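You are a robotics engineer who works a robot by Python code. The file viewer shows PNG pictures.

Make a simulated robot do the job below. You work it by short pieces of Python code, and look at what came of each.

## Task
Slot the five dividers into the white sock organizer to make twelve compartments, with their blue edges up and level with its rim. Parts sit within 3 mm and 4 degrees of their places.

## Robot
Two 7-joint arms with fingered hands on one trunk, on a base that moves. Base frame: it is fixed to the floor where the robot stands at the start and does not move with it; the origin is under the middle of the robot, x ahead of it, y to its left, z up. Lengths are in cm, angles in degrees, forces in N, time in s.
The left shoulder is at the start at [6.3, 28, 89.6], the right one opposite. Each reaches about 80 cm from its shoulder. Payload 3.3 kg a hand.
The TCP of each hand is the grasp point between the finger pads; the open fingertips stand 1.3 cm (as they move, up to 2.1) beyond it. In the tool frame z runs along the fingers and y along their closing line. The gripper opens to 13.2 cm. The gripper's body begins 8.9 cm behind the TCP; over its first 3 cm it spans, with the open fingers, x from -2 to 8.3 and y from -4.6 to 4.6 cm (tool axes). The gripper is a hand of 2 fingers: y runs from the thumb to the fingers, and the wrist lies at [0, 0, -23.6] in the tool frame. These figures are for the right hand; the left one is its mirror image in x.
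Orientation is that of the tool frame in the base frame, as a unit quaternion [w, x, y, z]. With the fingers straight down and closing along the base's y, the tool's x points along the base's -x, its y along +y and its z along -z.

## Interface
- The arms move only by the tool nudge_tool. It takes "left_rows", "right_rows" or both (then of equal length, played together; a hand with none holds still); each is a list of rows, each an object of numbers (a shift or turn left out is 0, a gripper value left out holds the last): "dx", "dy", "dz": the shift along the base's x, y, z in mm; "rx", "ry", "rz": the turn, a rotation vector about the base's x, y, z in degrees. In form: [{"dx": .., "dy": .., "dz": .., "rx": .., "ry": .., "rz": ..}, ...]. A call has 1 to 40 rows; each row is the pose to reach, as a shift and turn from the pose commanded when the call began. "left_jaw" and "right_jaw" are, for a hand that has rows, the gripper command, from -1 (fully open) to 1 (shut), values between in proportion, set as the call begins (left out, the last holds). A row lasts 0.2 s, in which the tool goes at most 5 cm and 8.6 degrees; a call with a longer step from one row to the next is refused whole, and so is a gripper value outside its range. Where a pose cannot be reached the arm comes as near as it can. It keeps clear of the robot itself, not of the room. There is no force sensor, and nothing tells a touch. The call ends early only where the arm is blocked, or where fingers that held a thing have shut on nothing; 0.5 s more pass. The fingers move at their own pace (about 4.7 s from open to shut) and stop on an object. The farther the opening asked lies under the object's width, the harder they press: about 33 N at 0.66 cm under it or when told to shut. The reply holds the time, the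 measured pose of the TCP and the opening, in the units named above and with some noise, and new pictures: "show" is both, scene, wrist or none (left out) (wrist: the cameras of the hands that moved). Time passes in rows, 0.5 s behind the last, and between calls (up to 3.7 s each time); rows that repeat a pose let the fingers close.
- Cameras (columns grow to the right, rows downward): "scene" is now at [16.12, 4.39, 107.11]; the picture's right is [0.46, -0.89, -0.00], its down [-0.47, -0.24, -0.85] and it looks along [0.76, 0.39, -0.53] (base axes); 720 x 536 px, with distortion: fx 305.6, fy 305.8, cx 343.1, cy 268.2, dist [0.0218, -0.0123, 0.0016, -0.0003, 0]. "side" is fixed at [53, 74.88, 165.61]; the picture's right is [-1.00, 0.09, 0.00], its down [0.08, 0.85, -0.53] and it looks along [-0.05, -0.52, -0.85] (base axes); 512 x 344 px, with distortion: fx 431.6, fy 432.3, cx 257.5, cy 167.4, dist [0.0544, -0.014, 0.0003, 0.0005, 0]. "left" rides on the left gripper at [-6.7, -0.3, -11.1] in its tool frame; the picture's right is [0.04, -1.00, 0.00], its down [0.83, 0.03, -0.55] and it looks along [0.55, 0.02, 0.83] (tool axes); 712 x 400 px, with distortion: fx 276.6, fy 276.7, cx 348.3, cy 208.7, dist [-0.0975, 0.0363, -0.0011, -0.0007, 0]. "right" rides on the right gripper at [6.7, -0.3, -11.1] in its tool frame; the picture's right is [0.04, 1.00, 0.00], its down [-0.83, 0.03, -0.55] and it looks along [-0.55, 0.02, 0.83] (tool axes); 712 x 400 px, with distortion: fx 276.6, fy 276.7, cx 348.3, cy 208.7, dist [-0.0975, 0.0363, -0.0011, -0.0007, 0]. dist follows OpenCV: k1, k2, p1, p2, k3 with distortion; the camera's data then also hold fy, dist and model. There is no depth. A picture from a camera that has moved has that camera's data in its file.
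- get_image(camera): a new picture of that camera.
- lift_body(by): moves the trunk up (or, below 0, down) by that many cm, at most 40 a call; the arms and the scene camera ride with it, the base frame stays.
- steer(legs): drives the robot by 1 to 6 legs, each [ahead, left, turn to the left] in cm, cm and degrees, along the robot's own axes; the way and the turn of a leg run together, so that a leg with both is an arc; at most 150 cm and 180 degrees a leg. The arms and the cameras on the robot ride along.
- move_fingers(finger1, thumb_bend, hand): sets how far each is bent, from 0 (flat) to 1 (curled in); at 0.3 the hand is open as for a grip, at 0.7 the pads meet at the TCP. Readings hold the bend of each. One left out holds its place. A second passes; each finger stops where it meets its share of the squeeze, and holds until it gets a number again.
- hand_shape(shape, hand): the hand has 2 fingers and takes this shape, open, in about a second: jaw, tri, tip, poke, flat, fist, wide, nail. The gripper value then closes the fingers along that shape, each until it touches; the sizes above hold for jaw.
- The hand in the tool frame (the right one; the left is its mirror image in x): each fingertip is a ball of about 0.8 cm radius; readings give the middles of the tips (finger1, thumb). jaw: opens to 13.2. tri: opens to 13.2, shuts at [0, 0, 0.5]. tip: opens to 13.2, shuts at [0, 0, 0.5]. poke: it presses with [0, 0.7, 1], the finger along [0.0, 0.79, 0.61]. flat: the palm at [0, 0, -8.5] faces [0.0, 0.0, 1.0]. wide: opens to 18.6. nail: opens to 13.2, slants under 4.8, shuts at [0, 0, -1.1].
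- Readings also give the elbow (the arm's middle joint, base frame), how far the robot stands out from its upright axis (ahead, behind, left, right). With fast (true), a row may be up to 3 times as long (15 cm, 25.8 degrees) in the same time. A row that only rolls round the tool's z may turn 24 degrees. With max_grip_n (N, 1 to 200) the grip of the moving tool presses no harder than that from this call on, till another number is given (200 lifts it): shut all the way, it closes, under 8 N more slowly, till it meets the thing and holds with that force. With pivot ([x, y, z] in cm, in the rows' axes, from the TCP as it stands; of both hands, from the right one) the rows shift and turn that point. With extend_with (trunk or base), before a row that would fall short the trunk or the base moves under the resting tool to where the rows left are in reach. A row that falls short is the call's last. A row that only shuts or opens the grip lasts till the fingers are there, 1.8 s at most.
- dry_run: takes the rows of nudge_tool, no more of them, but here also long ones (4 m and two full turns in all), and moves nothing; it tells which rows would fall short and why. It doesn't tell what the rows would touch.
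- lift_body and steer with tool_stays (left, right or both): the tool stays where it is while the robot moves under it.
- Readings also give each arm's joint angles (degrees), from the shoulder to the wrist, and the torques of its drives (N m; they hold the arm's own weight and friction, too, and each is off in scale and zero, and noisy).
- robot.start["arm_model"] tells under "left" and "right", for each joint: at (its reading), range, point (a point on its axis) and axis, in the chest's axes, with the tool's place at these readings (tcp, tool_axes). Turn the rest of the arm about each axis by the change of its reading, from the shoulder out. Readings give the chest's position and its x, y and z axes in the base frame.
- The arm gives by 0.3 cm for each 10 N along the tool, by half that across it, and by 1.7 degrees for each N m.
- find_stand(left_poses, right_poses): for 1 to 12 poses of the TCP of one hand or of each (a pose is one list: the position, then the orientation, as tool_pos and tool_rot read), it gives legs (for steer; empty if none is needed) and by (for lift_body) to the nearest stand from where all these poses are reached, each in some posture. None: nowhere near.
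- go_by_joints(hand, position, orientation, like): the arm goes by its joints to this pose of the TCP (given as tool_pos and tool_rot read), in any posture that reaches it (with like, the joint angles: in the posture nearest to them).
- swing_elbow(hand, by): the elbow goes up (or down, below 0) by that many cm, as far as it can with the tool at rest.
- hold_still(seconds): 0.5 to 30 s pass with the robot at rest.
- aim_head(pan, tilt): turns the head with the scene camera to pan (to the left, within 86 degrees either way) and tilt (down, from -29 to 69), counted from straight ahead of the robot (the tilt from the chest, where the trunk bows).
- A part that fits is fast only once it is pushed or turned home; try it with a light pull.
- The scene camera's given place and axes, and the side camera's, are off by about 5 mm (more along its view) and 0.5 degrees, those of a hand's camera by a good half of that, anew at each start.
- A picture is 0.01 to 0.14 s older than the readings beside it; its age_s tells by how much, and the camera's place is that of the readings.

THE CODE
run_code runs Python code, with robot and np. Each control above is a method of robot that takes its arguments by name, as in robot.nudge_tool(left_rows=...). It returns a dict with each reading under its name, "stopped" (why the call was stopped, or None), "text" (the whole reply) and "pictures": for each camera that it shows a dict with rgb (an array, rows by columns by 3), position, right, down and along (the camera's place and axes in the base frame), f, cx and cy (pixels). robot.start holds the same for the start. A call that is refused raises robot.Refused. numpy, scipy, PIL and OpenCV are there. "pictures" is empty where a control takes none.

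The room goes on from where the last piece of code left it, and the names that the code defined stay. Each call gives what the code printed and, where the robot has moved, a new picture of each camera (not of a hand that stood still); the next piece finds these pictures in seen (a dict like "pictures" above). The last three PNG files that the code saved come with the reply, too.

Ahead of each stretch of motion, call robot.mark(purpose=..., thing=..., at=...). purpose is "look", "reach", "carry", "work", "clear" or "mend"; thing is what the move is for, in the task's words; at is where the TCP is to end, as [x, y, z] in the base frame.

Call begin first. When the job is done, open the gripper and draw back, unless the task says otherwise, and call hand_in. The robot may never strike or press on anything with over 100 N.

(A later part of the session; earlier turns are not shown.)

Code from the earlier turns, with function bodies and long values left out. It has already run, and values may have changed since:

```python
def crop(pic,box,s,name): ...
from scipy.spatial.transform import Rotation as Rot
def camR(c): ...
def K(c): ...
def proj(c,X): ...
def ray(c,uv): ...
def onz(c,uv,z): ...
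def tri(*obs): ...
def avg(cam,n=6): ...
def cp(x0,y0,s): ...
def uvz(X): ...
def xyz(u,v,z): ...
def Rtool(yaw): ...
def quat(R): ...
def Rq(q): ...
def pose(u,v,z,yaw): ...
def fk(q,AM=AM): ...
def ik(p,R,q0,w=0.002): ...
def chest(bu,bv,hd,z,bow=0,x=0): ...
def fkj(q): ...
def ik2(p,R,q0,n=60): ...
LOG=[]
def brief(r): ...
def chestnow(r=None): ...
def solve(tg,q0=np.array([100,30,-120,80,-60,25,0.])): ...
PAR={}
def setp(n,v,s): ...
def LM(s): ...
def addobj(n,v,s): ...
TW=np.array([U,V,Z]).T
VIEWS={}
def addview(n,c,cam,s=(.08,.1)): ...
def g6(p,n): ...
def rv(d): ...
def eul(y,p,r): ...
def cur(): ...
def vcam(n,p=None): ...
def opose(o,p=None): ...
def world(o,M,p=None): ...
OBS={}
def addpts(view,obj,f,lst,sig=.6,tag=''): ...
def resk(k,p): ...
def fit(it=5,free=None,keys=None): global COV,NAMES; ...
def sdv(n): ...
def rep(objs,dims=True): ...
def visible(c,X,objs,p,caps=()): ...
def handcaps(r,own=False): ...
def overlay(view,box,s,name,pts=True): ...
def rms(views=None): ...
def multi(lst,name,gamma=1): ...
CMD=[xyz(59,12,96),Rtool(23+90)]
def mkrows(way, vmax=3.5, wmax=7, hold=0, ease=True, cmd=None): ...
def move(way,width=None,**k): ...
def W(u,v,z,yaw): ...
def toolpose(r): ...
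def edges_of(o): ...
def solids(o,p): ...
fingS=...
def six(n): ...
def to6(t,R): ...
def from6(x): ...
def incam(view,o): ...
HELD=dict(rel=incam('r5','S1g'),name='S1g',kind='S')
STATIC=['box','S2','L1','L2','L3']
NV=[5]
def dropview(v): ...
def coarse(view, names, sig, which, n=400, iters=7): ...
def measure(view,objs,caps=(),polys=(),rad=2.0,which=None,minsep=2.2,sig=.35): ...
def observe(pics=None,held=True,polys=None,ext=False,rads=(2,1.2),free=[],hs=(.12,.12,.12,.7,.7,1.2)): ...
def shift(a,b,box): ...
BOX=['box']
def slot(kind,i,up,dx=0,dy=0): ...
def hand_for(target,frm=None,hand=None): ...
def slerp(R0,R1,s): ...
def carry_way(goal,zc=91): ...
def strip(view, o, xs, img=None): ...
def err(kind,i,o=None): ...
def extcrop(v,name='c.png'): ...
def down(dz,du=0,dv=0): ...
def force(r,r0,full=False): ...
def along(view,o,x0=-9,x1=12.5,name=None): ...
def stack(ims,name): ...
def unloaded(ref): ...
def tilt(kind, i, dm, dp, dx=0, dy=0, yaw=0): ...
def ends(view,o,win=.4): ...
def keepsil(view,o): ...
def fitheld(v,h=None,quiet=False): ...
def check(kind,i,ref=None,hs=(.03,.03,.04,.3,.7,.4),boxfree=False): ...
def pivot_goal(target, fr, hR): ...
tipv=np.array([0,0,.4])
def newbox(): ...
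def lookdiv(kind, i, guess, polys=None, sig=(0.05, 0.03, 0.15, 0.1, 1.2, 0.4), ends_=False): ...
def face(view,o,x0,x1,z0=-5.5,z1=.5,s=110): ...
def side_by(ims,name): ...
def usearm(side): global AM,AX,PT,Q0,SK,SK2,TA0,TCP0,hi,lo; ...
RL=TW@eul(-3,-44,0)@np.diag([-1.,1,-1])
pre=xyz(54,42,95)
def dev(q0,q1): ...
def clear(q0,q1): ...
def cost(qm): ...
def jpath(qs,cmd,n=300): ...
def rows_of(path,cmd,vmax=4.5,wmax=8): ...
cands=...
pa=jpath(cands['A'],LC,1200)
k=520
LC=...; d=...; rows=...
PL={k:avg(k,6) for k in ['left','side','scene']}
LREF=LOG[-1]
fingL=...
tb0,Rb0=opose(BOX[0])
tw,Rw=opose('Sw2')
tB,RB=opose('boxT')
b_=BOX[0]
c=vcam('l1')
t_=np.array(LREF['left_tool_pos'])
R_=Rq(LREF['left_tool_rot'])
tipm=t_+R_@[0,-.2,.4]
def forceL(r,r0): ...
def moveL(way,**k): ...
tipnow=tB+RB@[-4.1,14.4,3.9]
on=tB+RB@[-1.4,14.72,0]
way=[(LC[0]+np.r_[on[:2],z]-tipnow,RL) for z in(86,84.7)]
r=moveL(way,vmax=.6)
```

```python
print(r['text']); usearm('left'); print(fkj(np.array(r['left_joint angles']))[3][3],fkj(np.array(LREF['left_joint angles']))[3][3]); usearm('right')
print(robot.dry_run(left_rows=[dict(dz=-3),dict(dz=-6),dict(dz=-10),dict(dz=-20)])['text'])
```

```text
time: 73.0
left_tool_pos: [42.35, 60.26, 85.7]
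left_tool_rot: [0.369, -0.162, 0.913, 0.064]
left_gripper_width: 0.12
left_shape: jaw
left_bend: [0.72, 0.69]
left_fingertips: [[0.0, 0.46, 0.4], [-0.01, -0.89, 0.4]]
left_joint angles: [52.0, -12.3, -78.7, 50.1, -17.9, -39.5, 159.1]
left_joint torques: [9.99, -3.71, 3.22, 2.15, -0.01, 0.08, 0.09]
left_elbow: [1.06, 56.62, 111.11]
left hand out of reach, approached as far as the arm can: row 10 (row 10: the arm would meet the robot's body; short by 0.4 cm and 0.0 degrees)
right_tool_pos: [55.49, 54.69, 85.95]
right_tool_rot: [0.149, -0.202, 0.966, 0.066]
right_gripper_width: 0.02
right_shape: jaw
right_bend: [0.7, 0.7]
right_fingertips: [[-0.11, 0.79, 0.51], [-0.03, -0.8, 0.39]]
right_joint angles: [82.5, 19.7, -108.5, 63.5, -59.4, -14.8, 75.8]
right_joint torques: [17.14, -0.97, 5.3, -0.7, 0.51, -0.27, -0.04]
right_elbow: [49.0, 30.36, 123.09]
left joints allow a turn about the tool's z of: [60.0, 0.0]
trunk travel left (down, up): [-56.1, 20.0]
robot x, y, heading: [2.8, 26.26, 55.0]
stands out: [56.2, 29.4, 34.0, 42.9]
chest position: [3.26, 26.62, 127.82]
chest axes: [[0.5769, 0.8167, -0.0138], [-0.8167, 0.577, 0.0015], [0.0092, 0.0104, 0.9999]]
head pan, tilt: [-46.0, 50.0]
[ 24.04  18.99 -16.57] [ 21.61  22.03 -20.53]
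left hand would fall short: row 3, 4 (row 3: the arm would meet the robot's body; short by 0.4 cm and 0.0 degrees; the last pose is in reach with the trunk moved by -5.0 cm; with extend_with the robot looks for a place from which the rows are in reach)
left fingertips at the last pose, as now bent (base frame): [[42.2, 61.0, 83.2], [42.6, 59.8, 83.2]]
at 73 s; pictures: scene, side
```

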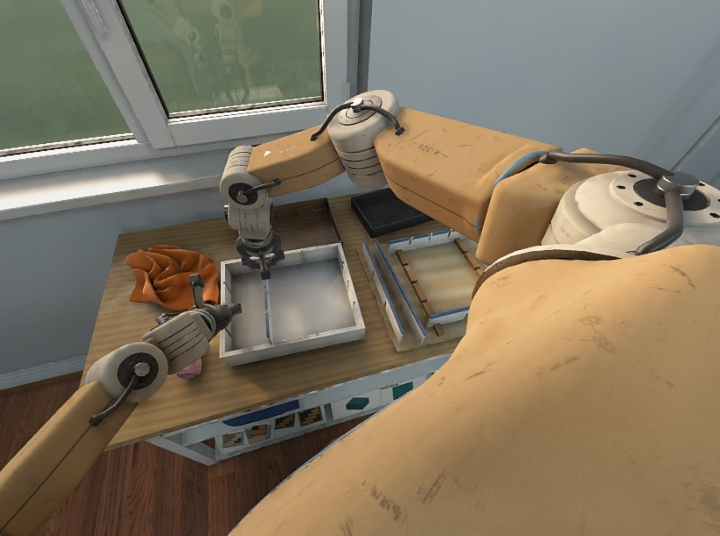

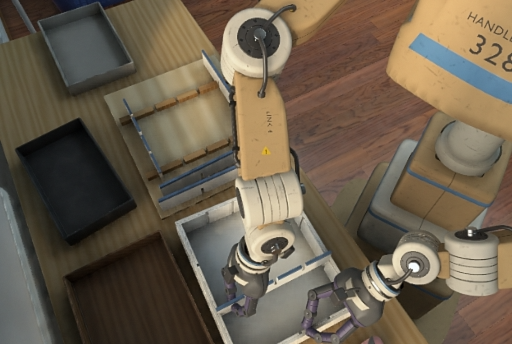

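```python
LC[0]=LC[0]+xyz(-.2,0,.35)
for yw,pt_ in[(-3,52),(-10,44),(-10,50),(-16,50),(-16,44)]:
    R2=TW@eul(yw,-pt_,0)@np.diag([-1.,1,-1]);tp=np.array([0,-.2,.4]);p2=LC[0]+LC[1]@tp-R2@tp
    print(yw,pt_,robot.dry_run(left_rows=mkrows([(p2-[0,0,.2],R2),(p2-[0,0,2],R2)],cmd=LC,vmax=.4,wmax=4))['text'].split('\n')[0])
```

```text
-3 52 every row is in reach
-10 44 every row is in reach
-10 50 every row is in reach
-16 50 every row is in reach
-16 44 every row is in reach
at 73 s; pictures: scene, side
```

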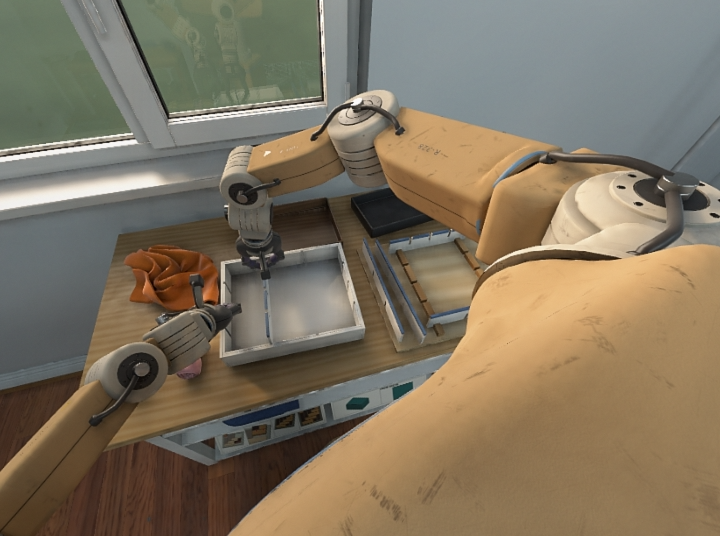

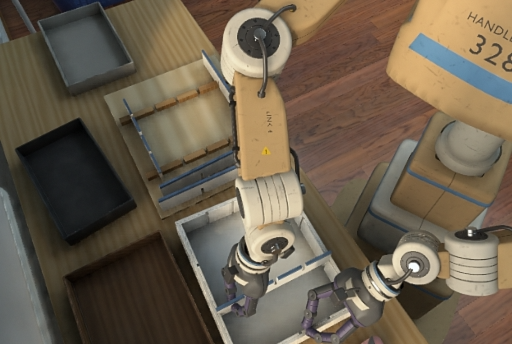

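```python
R2=TW@eul(-10,-46,0)@np.diag([-1.,1,-1]);p2=LC[0]+LC[1]@tp-R2@tp
r=moveL([(p2+xyz(0,.1,-.1),R2),(p2+xyz(0,.1,-.7),R2)],vmax=.25,wmax=3); print('FR',force(r,VIEWS['r22']['r'])); print([l for l in r['text'].split('\n') if 'reach' in l or 'left_joint' in l])
```

```text
t 74.8 stop None uvz [72.48 28.64 85.78] yaw-23,p,r [ -0.03 -18.32   4.06] w 0.02 q [82.5, 19.7, -108.5, 63.4, -59.4, -14.7, 75.7] tq [19.32, -1.16, 6.24, -0.17, 0.91, -0.46, -0.02]
  left [62.51 39.08 85.25] meas-cmd [-0.04 -0.3   0.83] w 0.26 FL [ 6.05 -1.05  7.78]
FR [ 1.25 -1.62 -7.44]
['left_joint angles: [49.7, -9.3, -75.2, 51.1, -17.0, -32.9, 149.1]', 'left_joint torques: [5.87, -1.93, 0.67, 1.29, -1.41, -0.75, 0.04]']
at 75 s; pictures: scene, left, side
```

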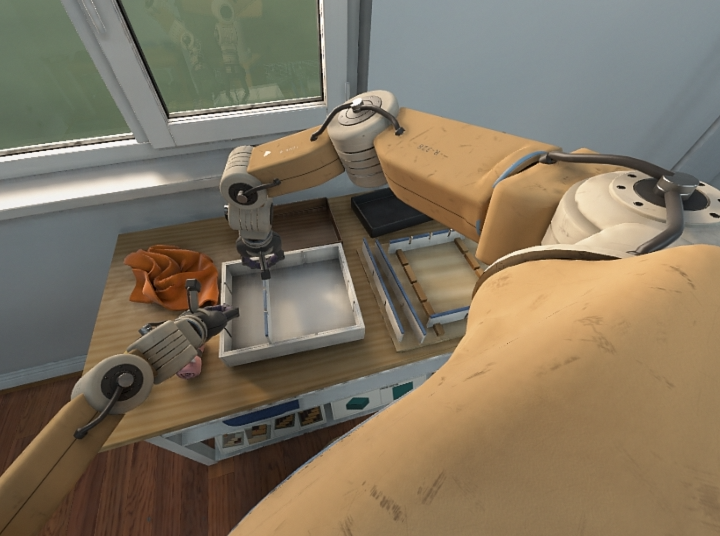

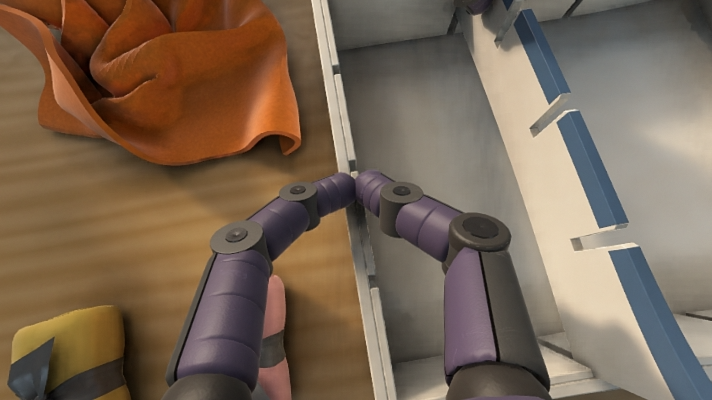

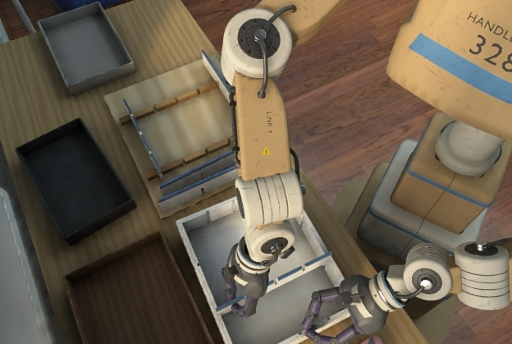

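```python
way=[(LC[0]+xyz(.15,0,-.7),R2)]; d=robot.dry_run(left_rows=mkrows(way,cmd=LC,vmax=.25))['text']; print(d)
if d.startswith('every'):
    r=moveL(way,vmax=.25); print('FR',force(r,VIEWS['r22']['r'])); print([l for l in r['text'].split('\n') if 'reach' in l or 'left_joint' in l])
def lcaps(r):
    R=Rq(r['left_tool_rot'])@np.diag([-1,-1,1.]); return handcaps({'right_tool_pos':r['left_tool_pos'],'right_tool_rot':quat(R),'right_fingertips':r['left_fingertips']})
def fullstate(bx='boxT',dv='SwT'):
    NV[0]+=1;n=NV[0];P={k:avg(k,4) for k in['right','scene','side']};b,h=f'boxT{n}',f'SwT{n}'
    addobj(b,g6(cur(),bx),[2,2,2,5,5,5]);caps=handcaps(LOG[-1])+lcaps(LOG[-1])
    for w,cam in[(f'side{n}','side'),(f'sc{n}','scene'),(f'r{n}','right')]: addview(w,P[cam],cam)
    for i,x in enumerate([.06,.06,.03,0,.02,-.01]): setp(f'vsc{n}.{i}',x,.03)
    measure(f'side{n}',[b],caps=caps,which=[]); print(coarse(f'side{n}',six(b),[.15,.15,.15,.5,.8,.8],[b],n=600,iters=9))
    for rad in(2,1.5,1):
        for w in(f'side{n}',f'sc{n}'): measure(w,[b],caps=caps,rad=rad)
        fit(3,six(b)+six(f'vsc{n}'),[k for k in OBS if k[1]==b])
    tb0,Rb0=opose(bx);tw,Rw=opose(dv);tB,RB=opose(b);addobj(h,to6(tB+RB@Rb0.T@(tw-tb0),RB@Rb0.T@Rw),[1,1,1,3,5,3]);v=f'r{n}'
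    measure(v,[b,h],polys=fingS,which=[]);print(coarse(v,six('v'+v),[.13]*3+[.2]*3,[b]))
    for rad in(2,1.5,1.2):
        measure(v,[b,h],polys=fingS,rad=rad)
        for w in(f'side{n}',f'sc{n}'): measure(w,[b,h],caps=caps,rad=min(rad,1.5))
        fit(3,six(b)+six(h)+six('v'+v),[k for k in OBS if k[1] in(b,h)])
    print('box',g6(cur(),b));rms([v,f'side{n}',f'sc{n}']);b_=BOX[0];BOX[0]=b;err('S',1,h);BOX[0]=b_;overlay(v,(100,0,600,300),3,'a.png');return b,h
st=fullstate()
```

```text
every row is in reach
left fingertips at the last pose, as now bent (base frame): [[42.3, 61.2, 83.9], [42.7, 59.9, 83.8]]
t 76.3 stop None uvz [72.46 28.67 86.14] yaw-23,p,r [ -0.01 -18.56   4.02] w 0.03 q [82.7, 19.7, -108.5, 63.2, -59.5, -14.6, 75.6] tq [16.42, -1.26, 5.88, 0.86, 1.03, 0.16, 0.02]
  left [62.72 39.37 84.97] meas-cmd [ 0.02 -0.01  1.25] w 0.35 FL [ 1.33  4.2  17.92]
FR [ 2.18 -2.99 -2.17]
['left_joint angles: [49.7, -10.3, -75.3, 48.2, -16.2, -31.1, 148.3]', 'left_joint torques: [2.95, -3.71, -1.12, 0.37, -2.95, -0.31, -0.03]']
(np.float64(0.6744012038456609), np.float64(0.8073037167874862))
(np.float64(0.40052860713568966), np.float64(0.6097458821396063))
box [63.73 24.02 84.24 -2.19 -1.66  0.41]
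{('side23', 'boxT23'): (265, 0.29), ('sc23', 'boxT23'): (519, 0.5), ('r23', 'boxT23'): (482, 0.43), ('r23', 'SwT23'): (239, 0.32), ('side23', 'SwT23'): (69, 0.5), ('sc23', 'SwT23'): (41, 0.42)}
mm (along,across,above rim) bottom -,+: [-3.85  0.53 -0.81] [ -5.94   0.53 -32.18]  top -,+: [ 2.76 -0.03 48.56] [ 0.67 -0.04 17.2 ] ypr [-0.    7.63  0.65]
at 76 s; pictures: scene, right, left, side, a.png
```

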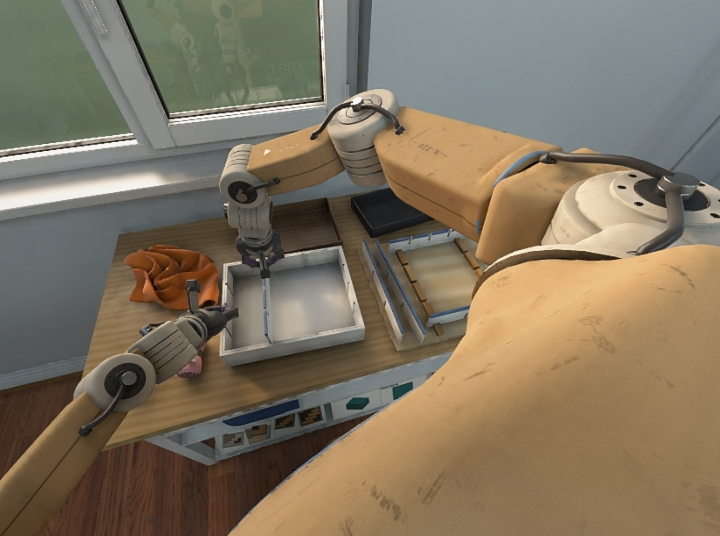

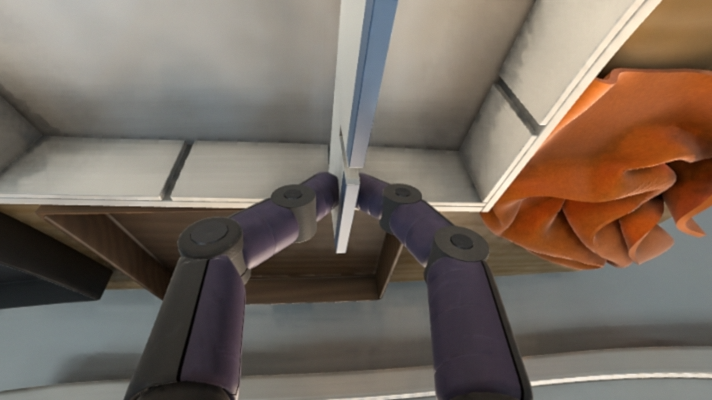

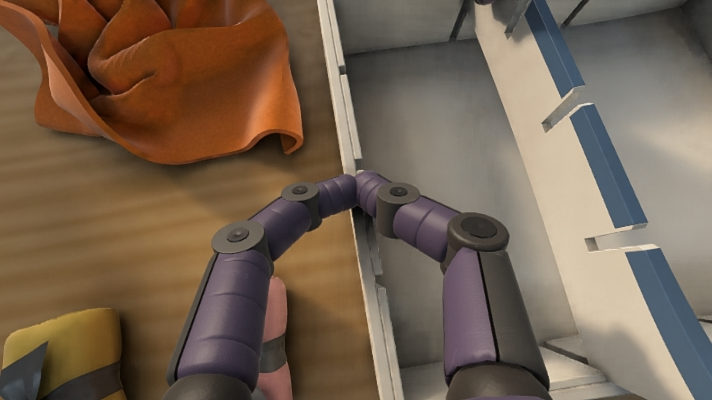

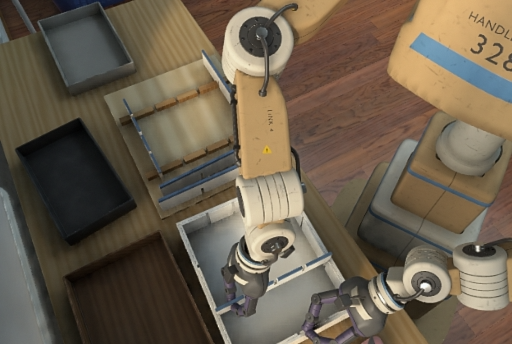

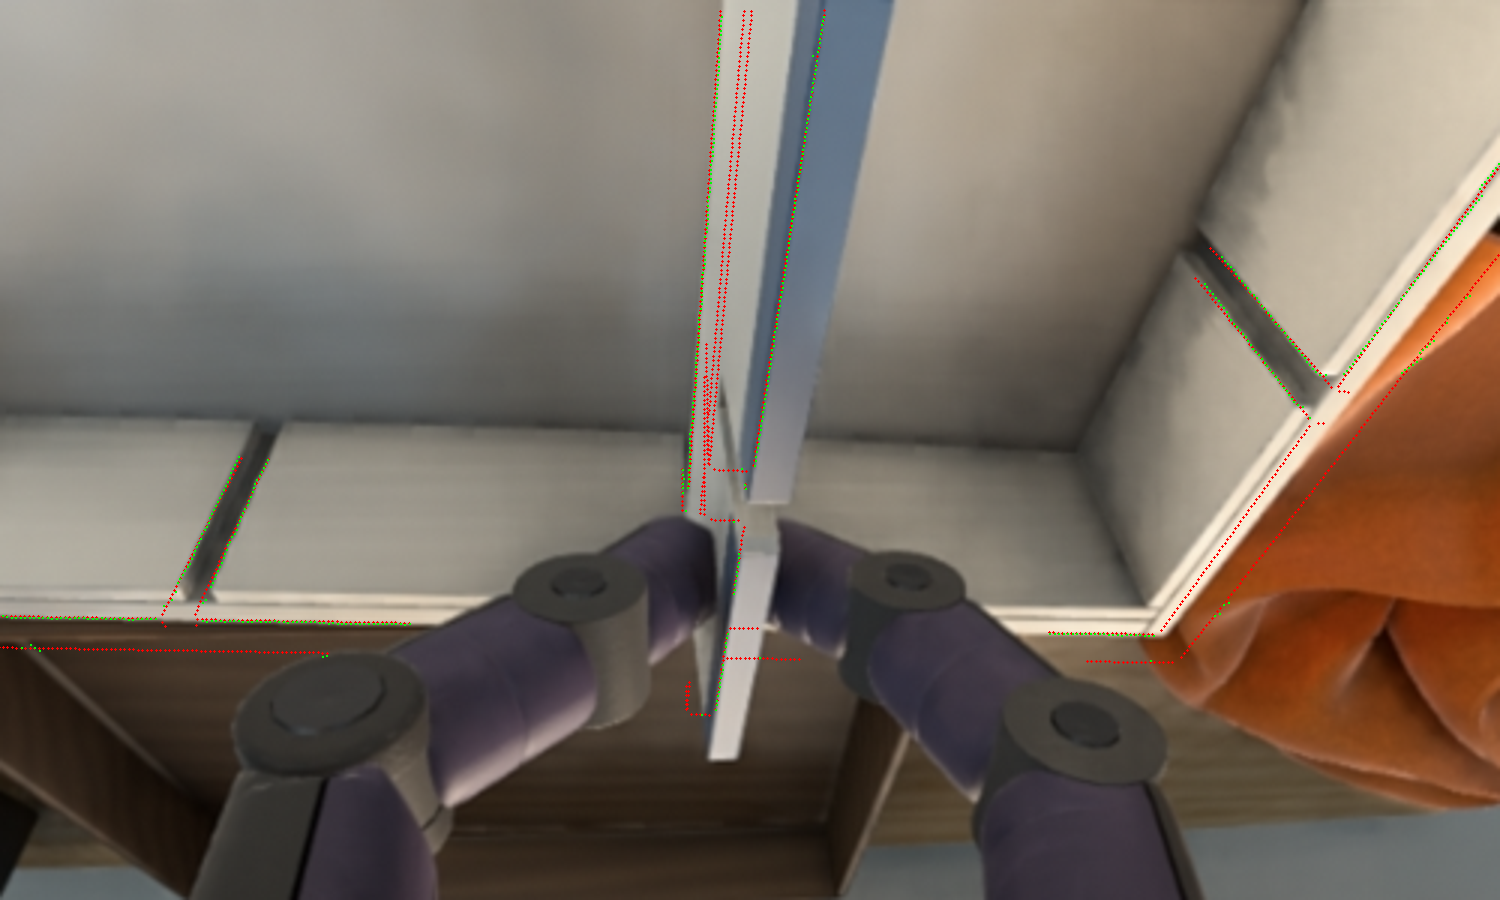

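```python
for w in('r23','sc23','side23'): dropview(w)
_hc=handcaps; LEFTIN=[True]
def allcaps(r): return _hc(r)+(lcaps(r) if LEFTIN[0] else [])
def lcaps(r):
    R=Rq(r['left_tool_rot'])@np.diag([-1,-1,1.]); return _hc({'right_tool_pos':r['left_tool_pos'],'right_tool_rot':quat(R),'right_fingertips':r['left_fingertips']})
handcaps=allcaps
addobj('boxF',[63.7,24.1,84.1,-2,0.01,0.01],[1,1,.005,3,.005,.005]); STATIC[STATIC.index(BOX[0])]='boxF'; BOX[0]='boxF'
caps=allcaps(LOG[-1]); measure('side23',['boxF'],caps=caps,which=[]); print(coarse('side23',['boxF.0','boxF.1','boxF.3'],[.25,.25,1],['boxF']))
for rad in(2,1.2):
    for w in('side23','sc23'): measure(w,['boxF'],caps=caps,rad=rad)
    fit(3,six('boxF'),[k for k in OBS if k[1]=='boxF'])
rep(['boxF'],False); rms(['side23','sc23'])
v=lookdiv('S',1,tilt('S',1,1.0,1.55,0,.08),sig=(.04,.06,.08,.15,.6,1.2)); overlay(v,(100,0,600,300),3,'a.png'); overlay('side'+v[1:],(170,170,370,344),6,'b.png')
```

```text
(np.float64(0.8050322048025083), np.float64(0.8174847907547945))
boxF [63.72 24.01 84.09 -2.34  0.01  0.01] +- [0.01 0.01 0.   0.03 0.   0.  ]
{('side23', 'boxF'): (430, 0.31), ('sc23', 'boxF'): (532, 0.43)}
coarse [0.5  0.84]
vr24 [-0.07  0.17 -0.   -0.06 -0.19 -0.01]
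vsc24 [ 0.07  0.04  0.03  0.    0.03 -0.05]
vside24 [-0.  0. -0.  0.  0.  0.]
{('r24', 'box24'): (857, 0.44), ('sc24', 'box24'): (531, 0.17), ('sc24', 'S2'): (46, 0.16), ('sc24', 'L1'): (23, 0.14), ('sc24', 'L2'): (43, 0.28), ('sc24', 'L3'): (63, 0.15), ('side24', 'box24'): (432, 0.29), ('side24', 'S2'): (40, 0.15), ('side24', 'L1'): (37, 0.15), ('side24', 'L2'): (19, 0.59), ('side24', 'L3'): (58, 0.15)}
coarse (np.float64(0.20966116427716547), np.float64(0.48166913429776714))
box [63.76 23.99 84.09 -2.38  0.01  0.01]
{('r24', 'Sd24', 'e'): 0.32, ('sc24', 'Sd24', 'e'): 0.49, ('side24', 'Sd24', 'e'): 0.19}
mm (along,across,above rim) bottom -,+: [  0.26  -0.38 -10.38] [  0.16  -0.34 -17.16]  top -,+: [ 1.69  2.79 39.32] [ 1.59  2.83 32.53] ypr [ 0.01  1.64 -3.65]
at 76 s; pictures: a.png, b.png
```

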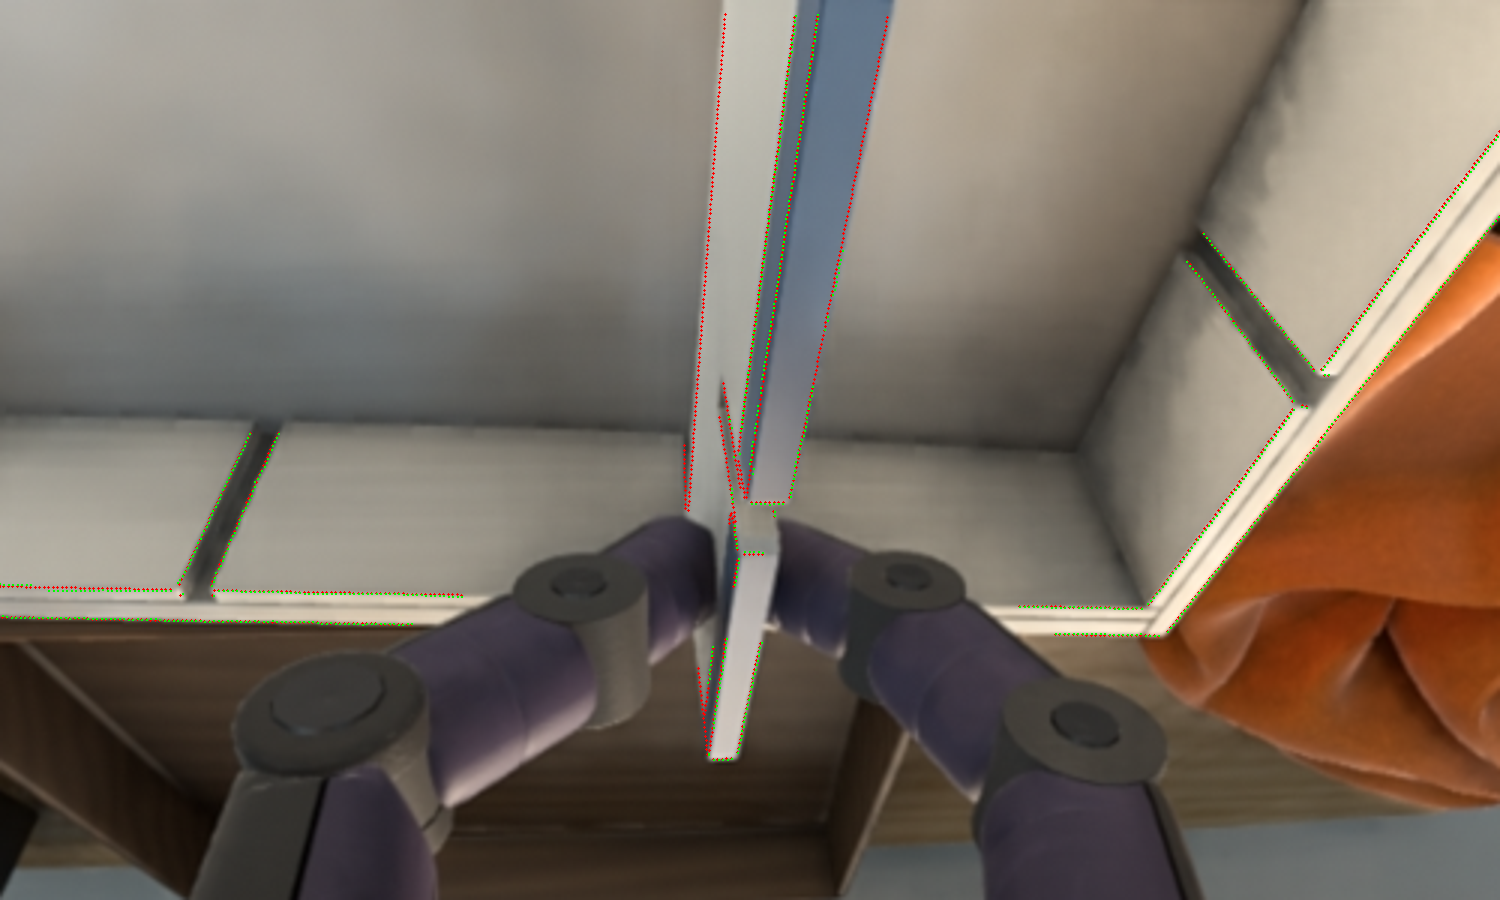

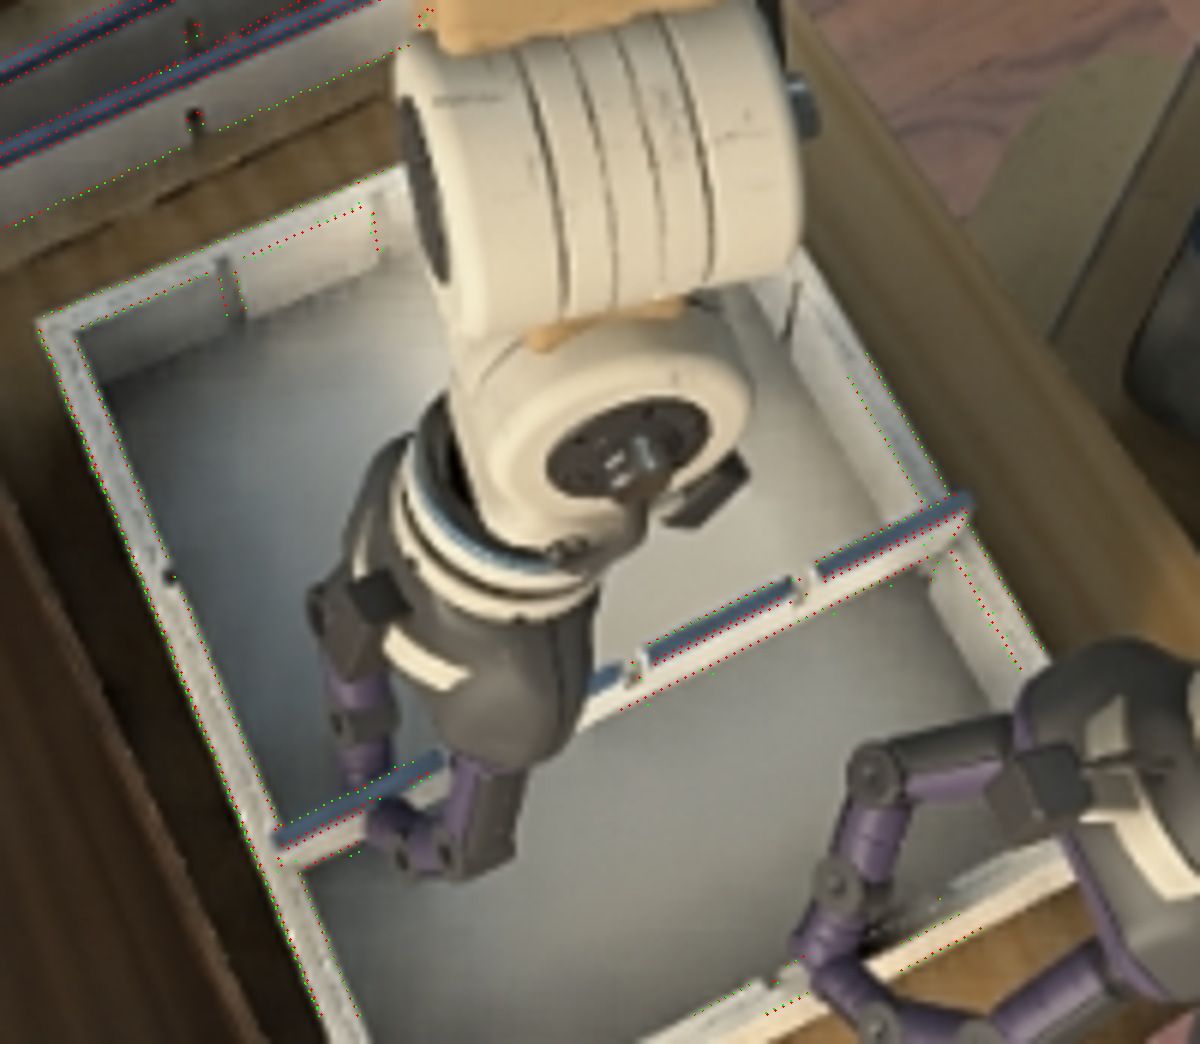

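```python
t0_,R0_=slot('S',1,0); ax=R0_[:,1]
loc=(CMD[0]+CMD[1]@tipv-t0_)@R0_; print('tip cmd in slot frame',loc); fr=unloaded('r22'); print(to6(*fr),g6(cur(),HELD['name']))
hR=R0_@eul(.3,-21,4)@np.diag([-1.,1,-1])
way=[(t0_+R0_@[loc[0]+.04,.03,loc[2]]-hR@tipv,hR)]
r=move(way,vmax=.1,wmax=1); print('FR',force(r,VIEWS['r22']['r']),'FL',forceL(r,LREF))
```

```text
tip cmd in slot frame [8.39 0.36 1.67]
[63.81 29.22 87.45 -2.42  1.28 -3.62] [64.14 29.08 87.68 -2.37  1.65 -3.64]
t 77.9 stop None uvz [72.51 28.53 86.15] yaw-23,p,r [ -2.18 -20.82   4.2 ] w 0.04 q [82.4, 20.2, -108.2, 66.3, -60.1, -18.9, 79.6] tq [13.21, -0.49, 4.5, 0.32, -0.22, 0.42, 0.0]
  rows 6 cmd [72.24 28.46 86.14] meas-cmd [0.27 0.07 0.01] tips [[0.0, 0.72, 0.54], [-0.03, -0.8, 0.39]] chest [3.12, 26.55, 127.75]
FR [3.27 0.69 0.8 ] FL [ 4.99  2.04 14.59]
at 78 s; pictures: scene, side
```

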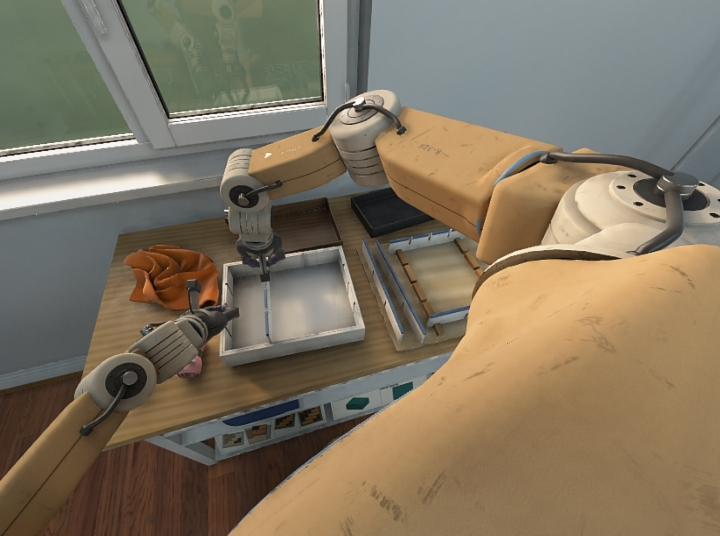

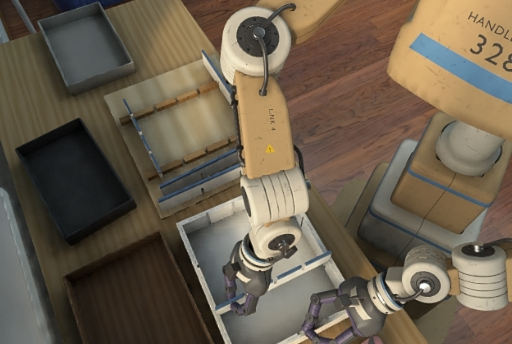

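```python
r=move([(CMD[0]+R0_@[.4,0.02,0],CMD[1])],vmax=.15); print('FR',force(r,VIEWS['r22']['r']),'FL',forceL(r,LREF))
v=lookdiv('S',1,tilt('S',1,1.8,1.6,0,.0),sig=(.04,.04,.15,.15,1.2,.6)); overlay(v,(100,0,600,300),3,'a.png'); overlay('side'+v[1:],(170,170,370,344),6,'b.png')
```

```text
t 79.0 stop None uvz [72.48 28.41 86.24] yaw-23,p,r [ -2.02 -20.63   3.84] w 0.02 q [82.4, 19.8, -108.2, 65.0, -60.1, -18.1, 78.7] tq [15.81, 1.21, 3.56, -1.96, 0.21, -1.13, -0.04]
  rows 5 cmd [72.64 28.47 86.14] meas-cmd [-0.16 -0.06  0.1 ] tips [[0.01, 0.8, 0.54], [-0.11, -0.68, 0.36]] chest [2.97, 26.57, 127.85]
FR [-4.35  0.51  1.99] FL [ 8.46  0.83 12.65]
coarse [0.83 0.86]
vr25 [-0.1   0.06 -0.02 -0.03 -0.3  -0.03]
vsc25 [ 0.05  0.05  0.05 -0.    0.01 -0.05]
vside25 [ 0.  0.  0.  0. -0. -0.]
{('r25', 'box25'): (882, 0.3), ('sc25', 'box25'): (530, 0.16), ('sc25', 'S2'): (46, 0.16), ('sc25', 'L1'): (23, 0.16), ('sc25', 'L2'): (46, 0.16), ('sc25', 'L3'): (63, 0.14), ('side25', 'box25'): (436, 0.29), ('side25', 'S2'): (40, 0.15), ('side25', 'L1'): (41, 0.15), ('side25', 'L2'): (21, 0.44), ('side25', 'L3'): (58, 0.15)}
coarse (np.float64(0.528838532848049), np.float64(0.6577365140343365))
box [63.76 23.99 84.09 -2.37  0.01  0.01]
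{('r25', 'Sd25', 'e'): 0.28, ('sc25', 'Sd25', 'e'): 0.39, ('side25', 'Sd25', 'e'): 0.28}
mm (along,across,above rim) bottom -,+: [  1.11  -1.03 -13.49] [  1.11  -0.56 -14.92]  top -,+: [ 1.41 -0.52 36.32] [ 1.41 -0.05 34.9 ] ypr [ 0.11  0.35 -0.59]
at 79 s; pictures: scene, side, a.png, b.png
```

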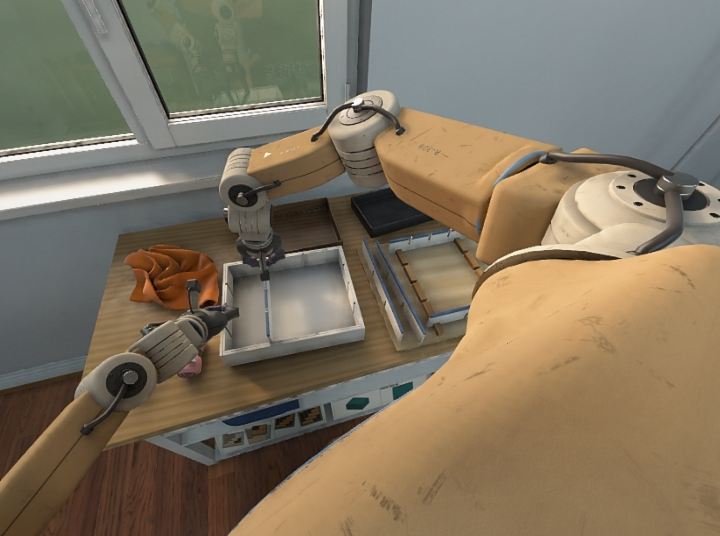

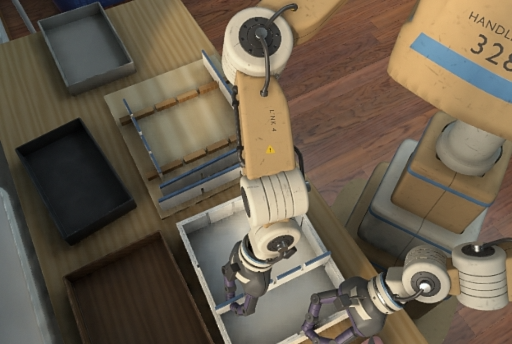

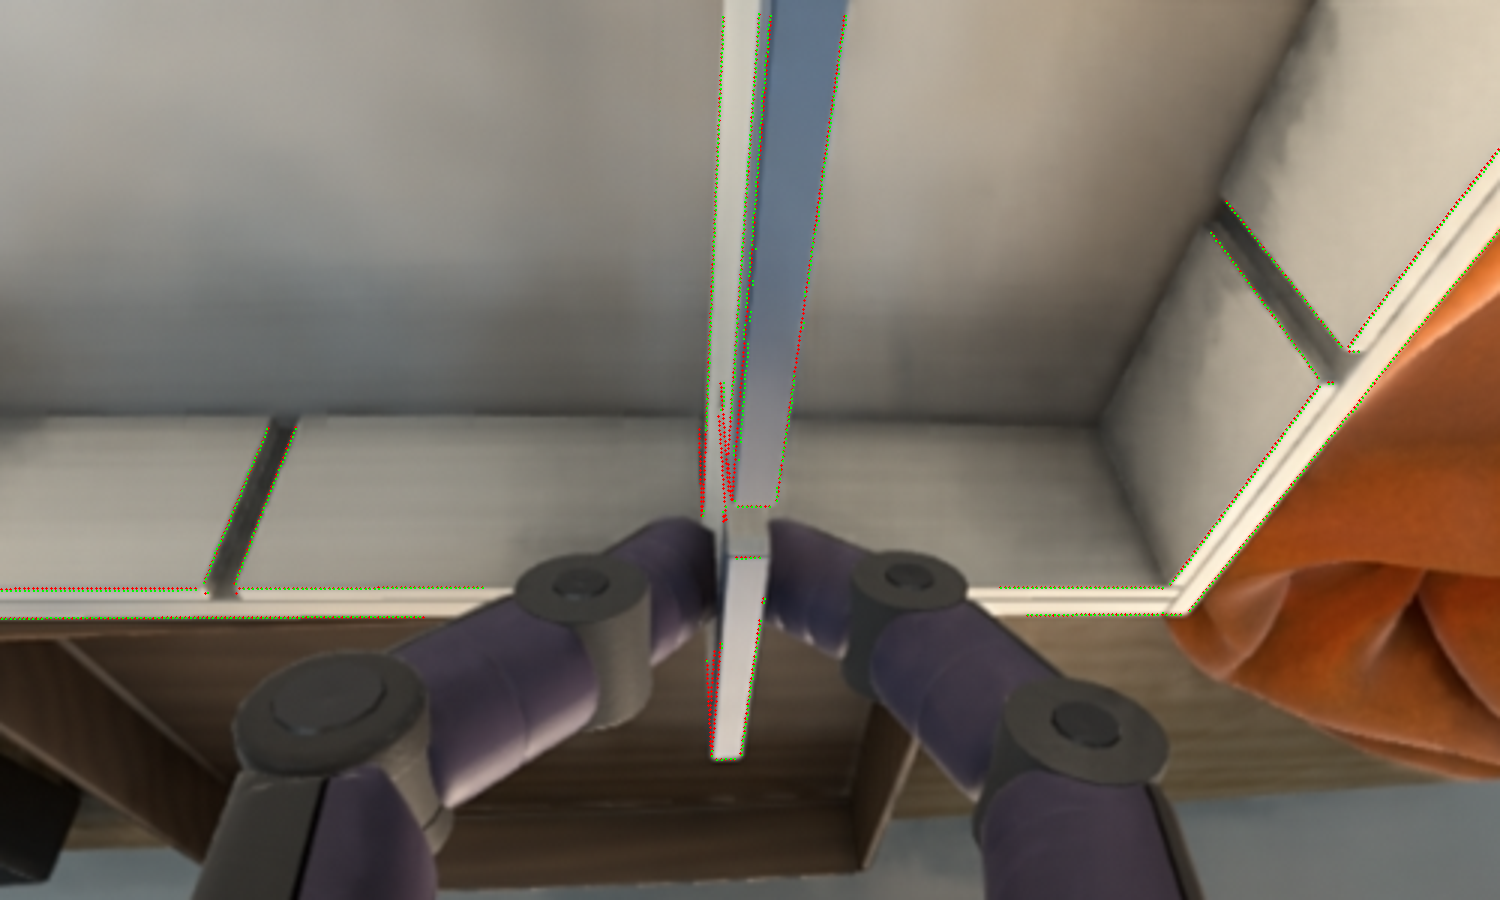

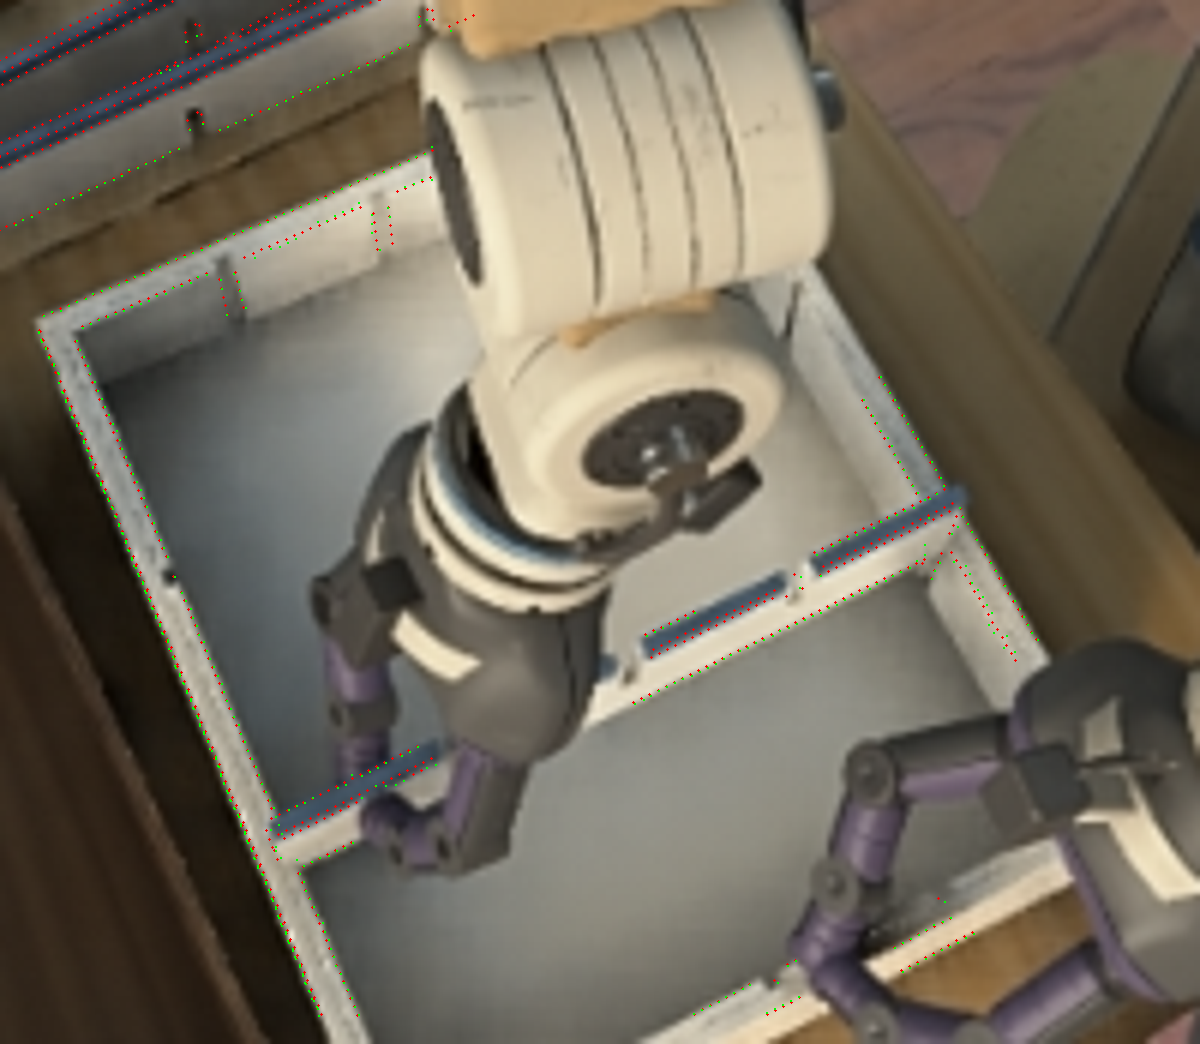

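```python
LV=[None]
def lookleft(kind,i,guess,polys=None,sig=(.05,.04,.15,.15,1,.6),others=[]):
    NV[0]+=1;n=NV[0];w=f'l{n}';h=f'{kind}l{n}';addview(w,avg('left',4),'left',(.3,.4));addobj(h,to6(*guess),[1,1,1,3,5,3]);polys=polys or fingL
    for j,x in enumerate(g6(cur(),'vl1')): PAR[f'v{w}.{j}'][0]=x
    a=dict(polys=polys,caps=_hc(LOG[-1]));O=[BOX[0],h]+others
    measure(w,O,which=[],**a);print(np.round(coarse(w,six('v'+w),[.15]*3+[.25]*3,[BOX[0]]+others,n=500,iters=8),2))
    for rad in(2.5,1.5): measure(w,O,rad=rad,which=[BOX[0]]+others,**a);fit(3,six('v'+w),[k for k in OBS if k[0]==w])
    print(np.round(coarse(w,six(h),sig,[h],n=700,iters=9),2))
    for rad in(2.5,1.5,1.2): measure(w,O,rad=rad,**a);fit(3,six('v'+w)+six(h),[k for k in OBS if k[0]==w])
    rms([w]);err(kind,i,h);return w,h
w,h=lookleft('S',1,opose(HELD['name'])); overlay(w,(290,0,712,400),3,'a.png')
```

```text
[0.62 0.85]
[0.57 0.73]
{('l26', 'box25'): (411, 0.29), ('l26', 'Sl26'): (1137, 0.29)}
mm (along,across,above rim) bottom -,+: [  0.41  -0.37 -13.24] [  0.4   -0.28 -15.42]  top -,+: [ 0.87  0.12 36.58] [ 0.86  0.22 34.39] ypr [ 0.02  0.53 -0.57]
at 79 s; pictures: a.png
```

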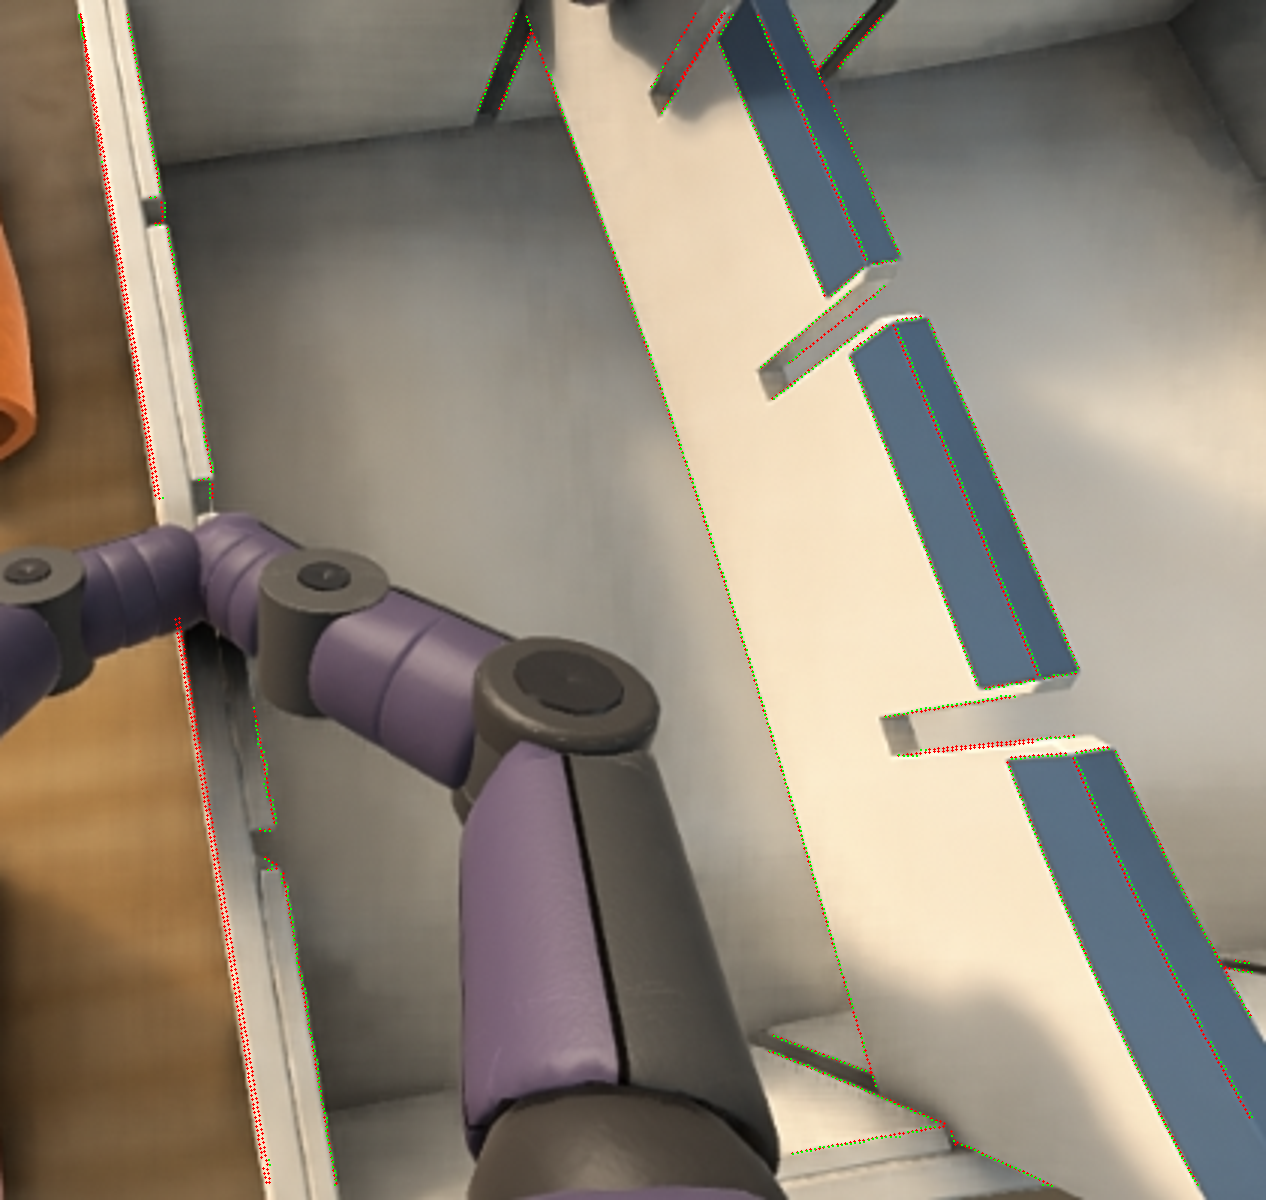

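```python
def step(dz,dx=0,dy=0,pitch=0,yaw=0,roll=0):
    hR=R0_@eul(yaw,pitch,roll)@R0_.T@CMD[1]; return (CMD[0]+CMD[1]@tipv+R0_@[dx,dy,-dz]-hR@tipv,hR)
robot.mark(purpose='work',thing='first short divider',at=step(3.5)[0].tolist())
r=move([step(.2,-.1,.03,-.5),step(1.2,-.11,.03,-1)],vmax=.3,wmax=1); print('FR',force(r,VIEWS['r22']['r']),'FL',forceL(r,LREF))
w,h=lookleft('S',1,tilt('S',1,2.8,2.7,.04)); overlay(w,(290,0,712,400),3,'a.png')
```

```text
t 80.7 stop None uvz [72.53 28.59 85.1 ] yaw-23,p,r [ -1.73 -21.7    4.31] w 0.12 q [80.7, 19.7, -108.9, 64.9, -57.8, -20.0, 78.3] tq [14.87, 1.2, 3.54, -1.63, 0.18, -0.97, -0.06]
  rows 7 cmd [72.53 28.5  84.93] meas-cmd [0.   0.09 0.17] tips [[0.01, 0.8, 0.54], [0.02, -0.78, 0.36]] chest [2.98, 26.58, 127.85]
FR [-3.96  0.35  3.1 ] FL [11.7  -0.12  9.52]
[0.59 0.79]
[0.59 0.73]
{('l27', 'box25'): (406, 0.29), ('l27', 'Sl27'): (1137, 0.29)}
mm (along,across,above rim) bottom -,+: [  0.62  -0.43 -27.06] [  0.62  -0.27 -27.41]  top -,+: [ 0.69 -0.03 22.76] [ 0.69  0.12 22.41] ypr [ 0.04  0.09 -0.45]
at 81 s; pictures: scene, right, side, a.png
```

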